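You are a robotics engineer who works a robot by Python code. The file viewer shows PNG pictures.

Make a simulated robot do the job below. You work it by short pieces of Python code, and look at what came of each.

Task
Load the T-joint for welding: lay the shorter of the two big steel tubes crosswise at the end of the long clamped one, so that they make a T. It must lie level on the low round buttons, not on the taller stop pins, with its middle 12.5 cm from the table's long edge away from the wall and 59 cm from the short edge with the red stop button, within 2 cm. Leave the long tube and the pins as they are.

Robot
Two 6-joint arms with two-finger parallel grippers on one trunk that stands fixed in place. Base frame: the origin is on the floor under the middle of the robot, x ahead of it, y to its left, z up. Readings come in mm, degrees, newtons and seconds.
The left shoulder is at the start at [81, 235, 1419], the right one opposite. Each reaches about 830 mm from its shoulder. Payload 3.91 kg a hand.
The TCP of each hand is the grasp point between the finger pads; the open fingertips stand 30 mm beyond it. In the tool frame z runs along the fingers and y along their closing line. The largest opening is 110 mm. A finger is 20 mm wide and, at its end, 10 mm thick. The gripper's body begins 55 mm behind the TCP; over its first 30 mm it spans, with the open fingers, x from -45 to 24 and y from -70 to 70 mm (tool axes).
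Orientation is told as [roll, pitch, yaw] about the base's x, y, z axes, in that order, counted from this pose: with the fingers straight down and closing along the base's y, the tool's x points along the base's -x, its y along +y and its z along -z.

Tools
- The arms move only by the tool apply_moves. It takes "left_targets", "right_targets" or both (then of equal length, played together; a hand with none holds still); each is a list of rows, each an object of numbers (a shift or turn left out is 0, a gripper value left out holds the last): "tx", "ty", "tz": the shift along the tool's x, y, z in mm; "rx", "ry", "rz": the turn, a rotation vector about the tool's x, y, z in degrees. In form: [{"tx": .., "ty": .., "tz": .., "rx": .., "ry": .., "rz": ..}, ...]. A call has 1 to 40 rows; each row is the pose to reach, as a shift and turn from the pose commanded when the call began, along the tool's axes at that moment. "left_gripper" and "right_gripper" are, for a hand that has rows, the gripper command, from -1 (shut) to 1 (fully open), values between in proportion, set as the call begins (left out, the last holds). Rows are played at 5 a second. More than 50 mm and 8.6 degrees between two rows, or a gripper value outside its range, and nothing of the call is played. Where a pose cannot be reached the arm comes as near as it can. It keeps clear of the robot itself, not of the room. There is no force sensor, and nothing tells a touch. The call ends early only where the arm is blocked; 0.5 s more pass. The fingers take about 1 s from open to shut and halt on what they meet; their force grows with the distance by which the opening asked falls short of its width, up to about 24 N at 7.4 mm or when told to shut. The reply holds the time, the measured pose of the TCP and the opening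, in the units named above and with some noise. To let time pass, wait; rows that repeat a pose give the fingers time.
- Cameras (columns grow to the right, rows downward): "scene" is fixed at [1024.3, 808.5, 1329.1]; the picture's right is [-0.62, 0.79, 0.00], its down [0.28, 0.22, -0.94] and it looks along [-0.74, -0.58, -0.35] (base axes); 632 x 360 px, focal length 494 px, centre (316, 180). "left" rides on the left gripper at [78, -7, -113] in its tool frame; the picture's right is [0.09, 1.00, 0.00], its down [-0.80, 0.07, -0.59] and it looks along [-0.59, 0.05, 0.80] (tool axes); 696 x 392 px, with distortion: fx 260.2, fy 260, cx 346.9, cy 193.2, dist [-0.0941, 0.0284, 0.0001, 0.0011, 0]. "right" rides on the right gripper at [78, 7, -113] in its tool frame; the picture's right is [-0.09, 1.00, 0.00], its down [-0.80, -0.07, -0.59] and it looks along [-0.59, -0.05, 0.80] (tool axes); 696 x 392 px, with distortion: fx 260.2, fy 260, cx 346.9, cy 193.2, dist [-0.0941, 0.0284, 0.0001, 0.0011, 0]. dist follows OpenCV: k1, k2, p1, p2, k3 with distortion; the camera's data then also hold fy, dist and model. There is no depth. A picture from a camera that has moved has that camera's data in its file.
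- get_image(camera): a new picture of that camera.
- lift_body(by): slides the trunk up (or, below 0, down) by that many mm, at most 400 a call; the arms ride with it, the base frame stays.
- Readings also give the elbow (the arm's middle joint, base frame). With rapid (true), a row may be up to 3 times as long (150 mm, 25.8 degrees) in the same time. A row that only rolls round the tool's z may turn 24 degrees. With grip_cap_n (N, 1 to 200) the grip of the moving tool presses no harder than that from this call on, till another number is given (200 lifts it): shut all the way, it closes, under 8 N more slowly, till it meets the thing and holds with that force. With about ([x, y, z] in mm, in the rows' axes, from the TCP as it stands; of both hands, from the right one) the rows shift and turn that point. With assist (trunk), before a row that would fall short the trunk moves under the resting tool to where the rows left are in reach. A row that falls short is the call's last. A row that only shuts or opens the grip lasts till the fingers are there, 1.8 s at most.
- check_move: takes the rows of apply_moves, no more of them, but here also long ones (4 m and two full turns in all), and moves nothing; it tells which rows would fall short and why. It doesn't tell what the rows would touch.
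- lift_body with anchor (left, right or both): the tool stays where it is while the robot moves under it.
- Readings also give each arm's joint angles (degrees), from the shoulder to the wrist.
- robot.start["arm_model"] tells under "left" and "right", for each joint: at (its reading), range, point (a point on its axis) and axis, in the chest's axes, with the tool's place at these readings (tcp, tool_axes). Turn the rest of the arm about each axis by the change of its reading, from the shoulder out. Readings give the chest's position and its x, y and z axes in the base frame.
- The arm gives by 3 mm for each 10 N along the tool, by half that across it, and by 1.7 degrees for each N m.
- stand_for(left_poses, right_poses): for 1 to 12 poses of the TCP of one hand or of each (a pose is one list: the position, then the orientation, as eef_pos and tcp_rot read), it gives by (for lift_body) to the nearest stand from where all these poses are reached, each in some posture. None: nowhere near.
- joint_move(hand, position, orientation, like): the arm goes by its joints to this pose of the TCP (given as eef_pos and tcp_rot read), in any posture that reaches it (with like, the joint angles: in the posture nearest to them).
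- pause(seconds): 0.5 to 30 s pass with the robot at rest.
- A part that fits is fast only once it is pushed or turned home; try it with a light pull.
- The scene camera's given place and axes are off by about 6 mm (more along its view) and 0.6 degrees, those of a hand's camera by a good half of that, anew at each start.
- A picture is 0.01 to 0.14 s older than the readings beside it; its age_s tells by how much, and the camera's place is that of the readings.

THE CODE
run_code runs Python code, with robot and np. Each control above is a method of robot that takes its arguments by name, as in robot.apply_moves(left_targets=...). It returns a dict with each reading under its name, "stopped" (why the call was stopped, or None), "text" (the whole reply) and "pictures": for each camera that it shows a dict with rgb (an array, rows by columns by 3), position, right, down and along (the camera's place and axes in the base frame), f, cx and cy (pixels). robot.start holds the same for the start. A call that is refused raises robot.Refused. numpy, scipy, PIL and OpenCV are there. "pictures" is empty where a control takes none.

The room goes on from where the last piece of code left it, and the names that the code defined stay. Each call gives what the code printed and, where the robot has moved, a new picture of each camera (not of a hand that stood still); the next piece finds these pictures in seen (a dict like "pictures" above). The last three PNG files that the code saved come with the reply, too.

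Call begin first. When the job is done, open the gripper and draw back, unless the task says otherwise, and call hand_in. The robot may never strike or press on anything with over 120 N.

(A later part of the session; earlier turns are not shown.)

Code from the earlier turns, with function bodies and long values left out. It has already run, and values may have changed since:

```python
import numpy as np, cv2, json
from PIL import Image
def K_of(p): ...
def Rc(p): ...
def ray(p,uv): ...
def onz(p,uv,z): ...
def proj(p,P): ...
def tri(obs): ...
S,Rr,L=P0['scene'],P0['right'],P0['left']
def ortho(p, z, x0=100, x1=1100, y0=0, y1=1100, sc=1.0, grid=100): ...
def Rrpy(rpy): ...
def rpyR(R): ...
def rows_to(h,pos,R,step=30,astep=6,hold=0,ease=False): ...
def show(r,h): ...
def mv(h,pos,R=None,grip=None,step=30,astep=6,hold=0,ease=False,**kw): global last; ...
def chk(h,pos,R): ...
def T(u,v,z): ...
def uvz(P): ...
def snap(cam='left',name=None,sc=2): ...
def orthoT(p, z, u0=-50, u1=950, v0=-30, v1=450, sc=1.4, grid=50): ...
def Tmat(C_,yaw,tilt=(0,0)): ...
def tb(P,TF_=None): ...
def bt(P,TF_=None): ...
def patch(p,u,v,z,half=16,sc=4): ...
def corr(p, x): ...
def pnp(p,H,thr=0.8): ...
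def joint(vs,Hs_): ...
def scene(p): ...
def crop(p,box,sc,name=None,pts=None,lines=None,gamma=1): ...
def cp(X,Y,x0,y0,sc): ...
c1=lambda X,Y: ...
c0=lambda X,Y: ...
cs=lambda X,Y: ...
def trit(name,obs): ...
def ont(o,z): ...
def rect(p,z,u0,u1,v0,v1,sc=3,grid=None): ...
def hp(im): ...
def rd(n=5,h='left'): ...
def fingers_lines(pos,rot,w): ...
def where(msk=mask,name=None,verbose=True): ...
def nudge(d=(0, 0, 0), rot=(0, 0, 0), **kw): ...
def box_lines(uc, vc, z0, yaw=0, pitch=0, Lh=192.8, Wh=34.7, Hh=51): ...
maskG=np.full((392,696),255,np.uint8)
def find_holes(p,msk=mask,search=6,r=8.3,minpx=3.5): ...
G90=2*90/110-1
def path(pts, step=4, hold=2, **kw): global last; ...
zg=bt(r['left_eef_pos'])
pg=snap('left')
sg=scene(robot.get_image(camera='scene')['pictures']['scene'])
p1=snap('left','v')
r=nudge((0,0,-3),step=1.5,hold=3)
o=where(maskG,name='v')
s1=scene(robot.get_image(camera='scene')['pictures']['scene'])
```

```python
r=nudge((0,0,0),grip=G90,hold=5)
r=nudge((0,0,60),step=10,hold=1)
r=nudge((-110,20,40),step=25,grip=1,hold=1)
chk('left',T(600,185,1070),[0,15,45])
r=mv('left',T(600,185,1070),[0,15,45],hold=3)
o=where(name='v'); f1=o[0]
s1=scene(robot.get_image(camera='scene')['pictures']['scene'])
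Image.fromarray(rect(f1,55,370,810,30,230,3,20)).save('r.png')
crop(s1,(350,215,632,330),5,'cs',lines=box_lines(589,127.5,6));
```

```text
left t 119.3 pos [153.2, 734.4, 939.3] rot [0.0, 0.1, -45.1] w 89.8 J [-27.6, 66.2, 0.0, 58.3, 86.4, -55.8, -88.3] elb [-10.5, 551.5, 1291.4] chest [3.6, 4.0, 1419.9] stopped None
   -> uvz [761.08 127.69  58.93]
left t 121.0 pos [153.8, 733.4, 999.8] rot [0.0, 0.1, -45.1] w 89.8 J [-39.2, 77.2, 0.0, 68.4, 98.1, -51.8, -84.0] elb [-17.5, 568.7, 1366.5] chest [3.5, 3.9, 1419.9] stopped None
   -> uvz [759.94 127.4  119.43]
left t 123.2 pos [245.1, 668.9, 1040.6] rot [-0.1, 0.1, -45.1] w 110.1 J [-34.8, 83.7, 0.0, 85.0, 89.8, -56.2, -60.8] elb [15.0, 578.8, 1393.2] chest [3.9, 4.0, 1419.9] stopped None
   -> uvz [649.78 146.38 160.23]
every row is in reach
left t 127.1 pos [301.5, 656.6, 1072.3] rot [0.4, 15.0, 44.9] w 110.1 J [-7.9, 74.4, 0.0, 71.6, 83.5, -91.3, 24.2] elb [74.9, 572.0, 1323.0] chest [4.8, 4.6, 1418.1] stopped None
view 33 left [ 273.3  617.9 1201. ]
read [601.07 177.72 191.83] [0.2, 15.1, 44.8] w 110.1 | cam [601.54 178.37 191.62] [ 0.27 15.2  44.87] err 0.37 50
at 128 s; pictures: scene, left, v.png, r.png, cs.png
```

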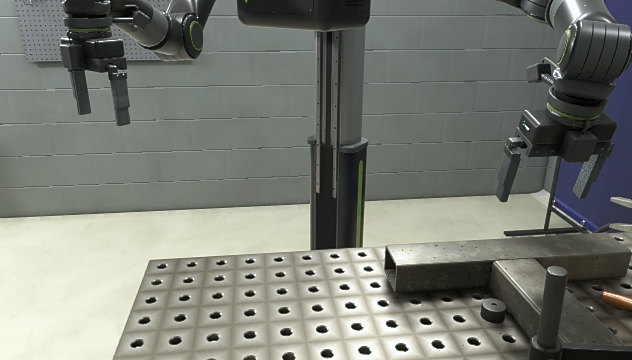

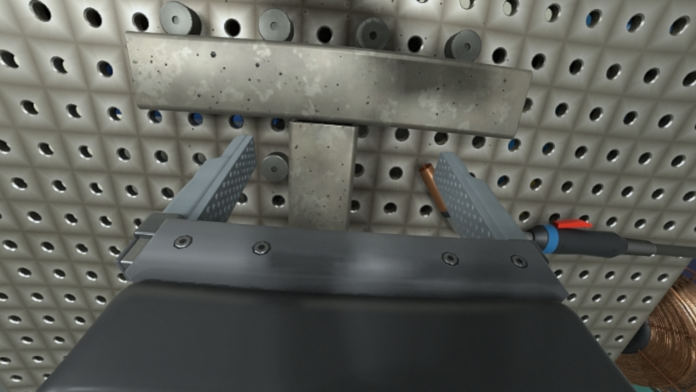

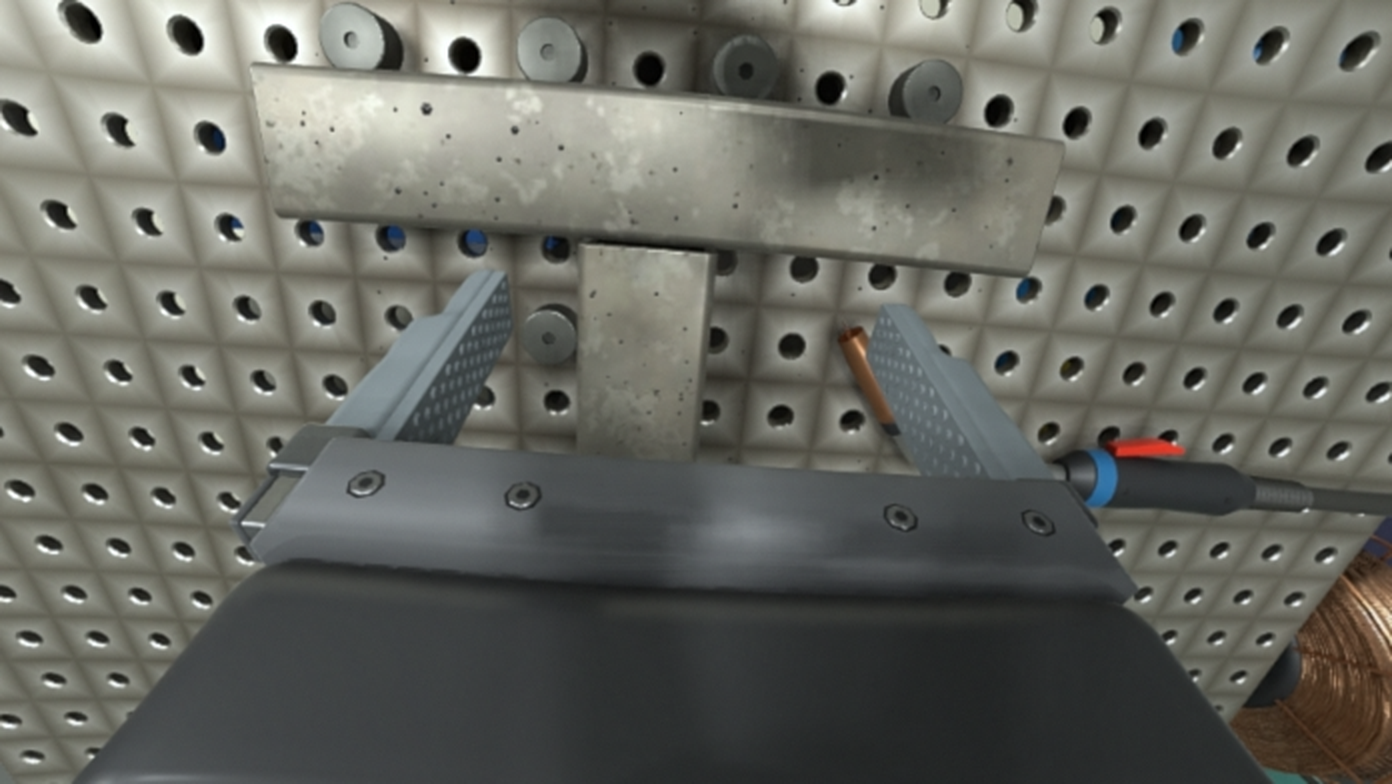

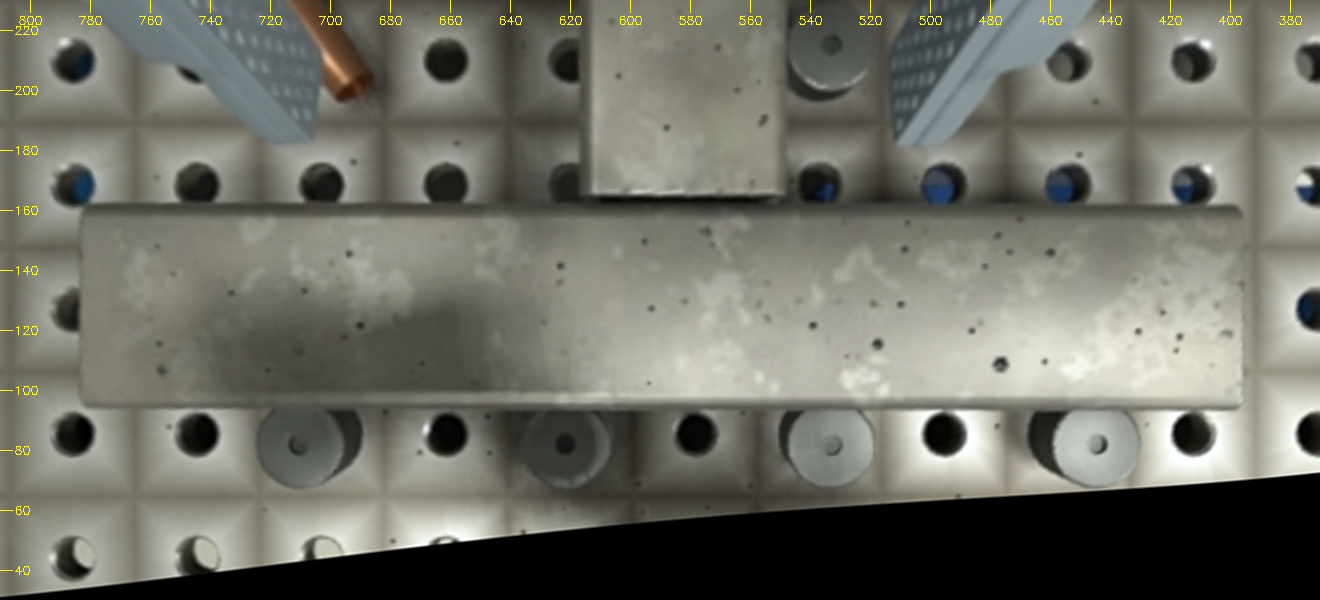

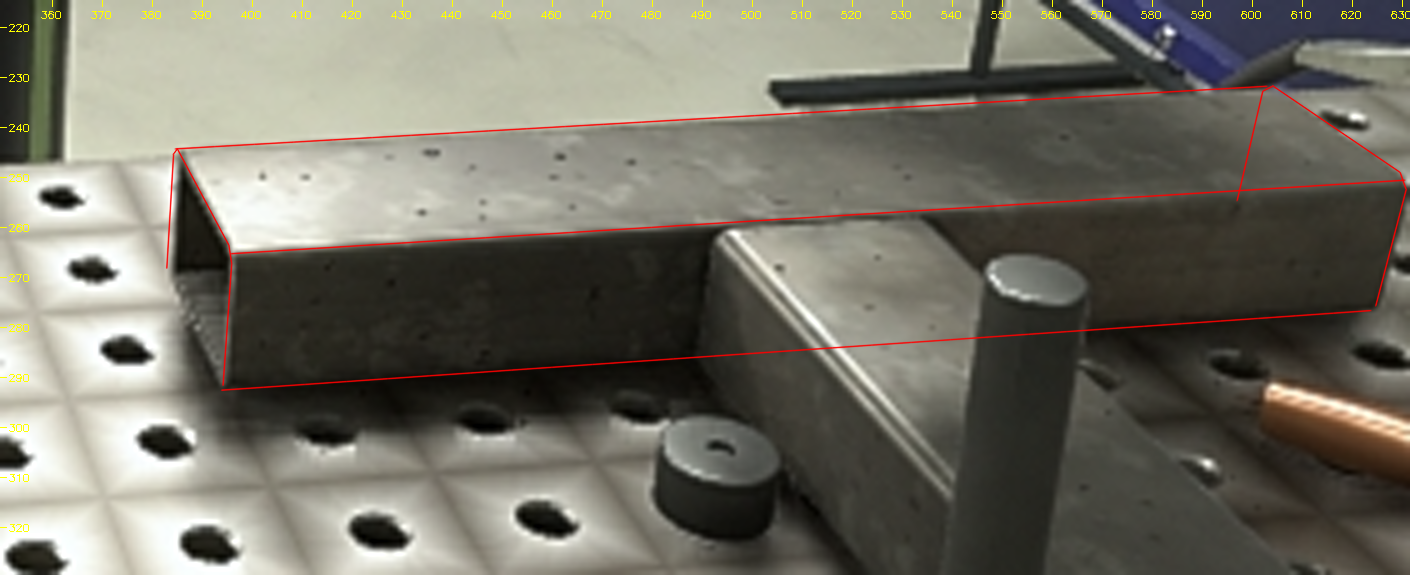

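```python
r=mv('left',T(470,190,1070),[0,15,45],hold=3)
o=where(); f2=o[0]
for box in [(405,500,102,152),(540,640,102,152),(680,775,102,152),(555,610,175,215)]:
    zs=np.arange(45,80,0.5)
    sc_=[(hp(rect(f1,z,*box,sc=2))*hp(rect(f2,z,*box,sc=2))).mean() for z in zs]
    print(box,'top height',zs[np.argmax(sc_)],round(float(max(sc_)),2))
chk('left',[400,440,1108],[0,0,0])
r=mv('left',[400,440,1108],[0,0,0],hold=2)
r=robot.pause(seconds=2)
s2=scene(robot.get_image(camera='scene')['pictures']['scene'])
Image.fromarray(np.vstack([crop(scene(S),(350,225,632,360),4),crop(s2,(350,225,632,360),4)])).save('cs.png')
```

```text
left t 130.1 pos [395.1, 568.9, 1073.5] rot [0.2, 15.1, 44.8] w 110.1 J [9.3, 60.9, 0.0, 77.6, 68.7, -104.7, 37.6] elb [142.3, 537.2, 1254.6] chest [5.3, 3.3, 1419.0] stopped None
view 34 left [ 365.3  532.  1201.2]
read [473.86 182.21 192.33] [0.2, 15.1, 44.8] w 110.1 | cam [472.26 182.57 192.73] [ 0.14 15.06 44.8 ] err 0.26 42
(405, 500, 102, 152) top height 58.0 0.97
(540, 640, 102, 152) top height 57.5 0.82
(680, 775, 102, 152) top height 57.5 0.91
(555, 610, 175, 215) top height 57.0 0.23
every row is in reach
left t 132.9 pos [397.8, 438.2, 1110.1] rot [-0.2, 0.1, 0.0] w 110.1 J [5.6, 55.0, 0.0, 113.3, 59.1, -108.2, 21.3] elb [128.7, 525.1, 1223.2] chest [5.2, 3.0, 1419.0] stopped None
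at 135 s; pictures: scene, left, cs.png
```

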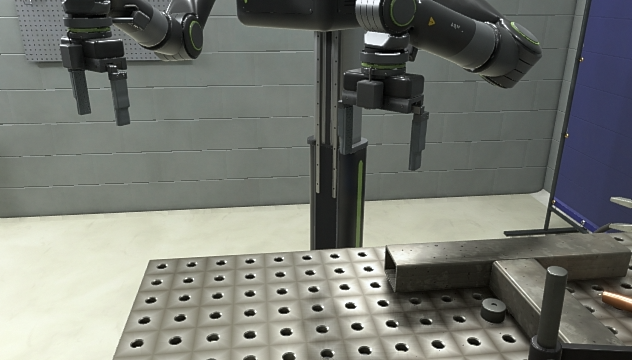

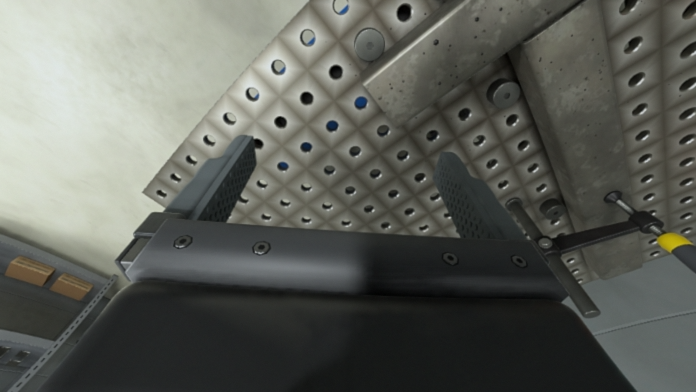

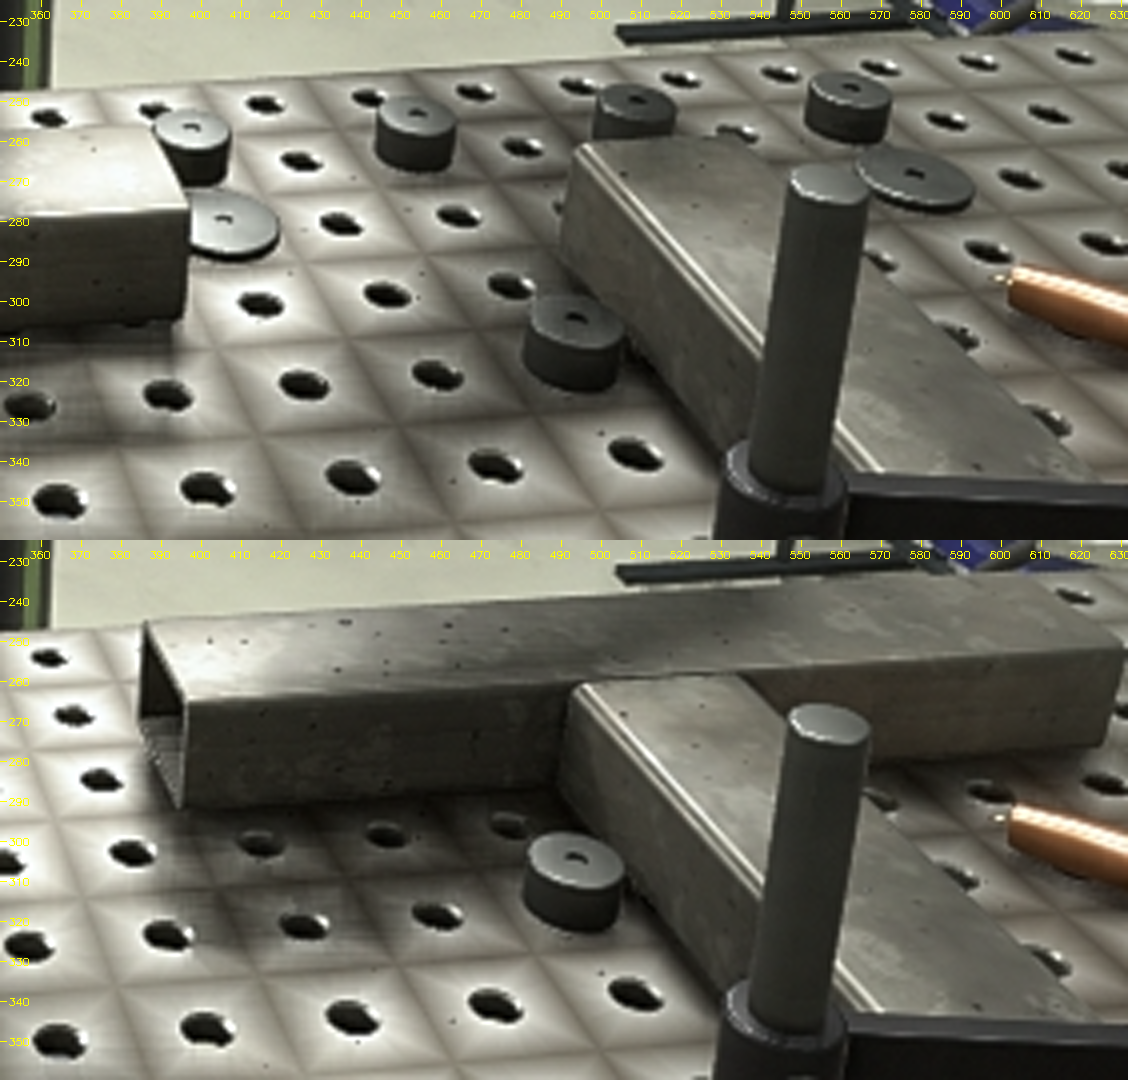

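Request:
hand_in()

```text
Handed in.
```

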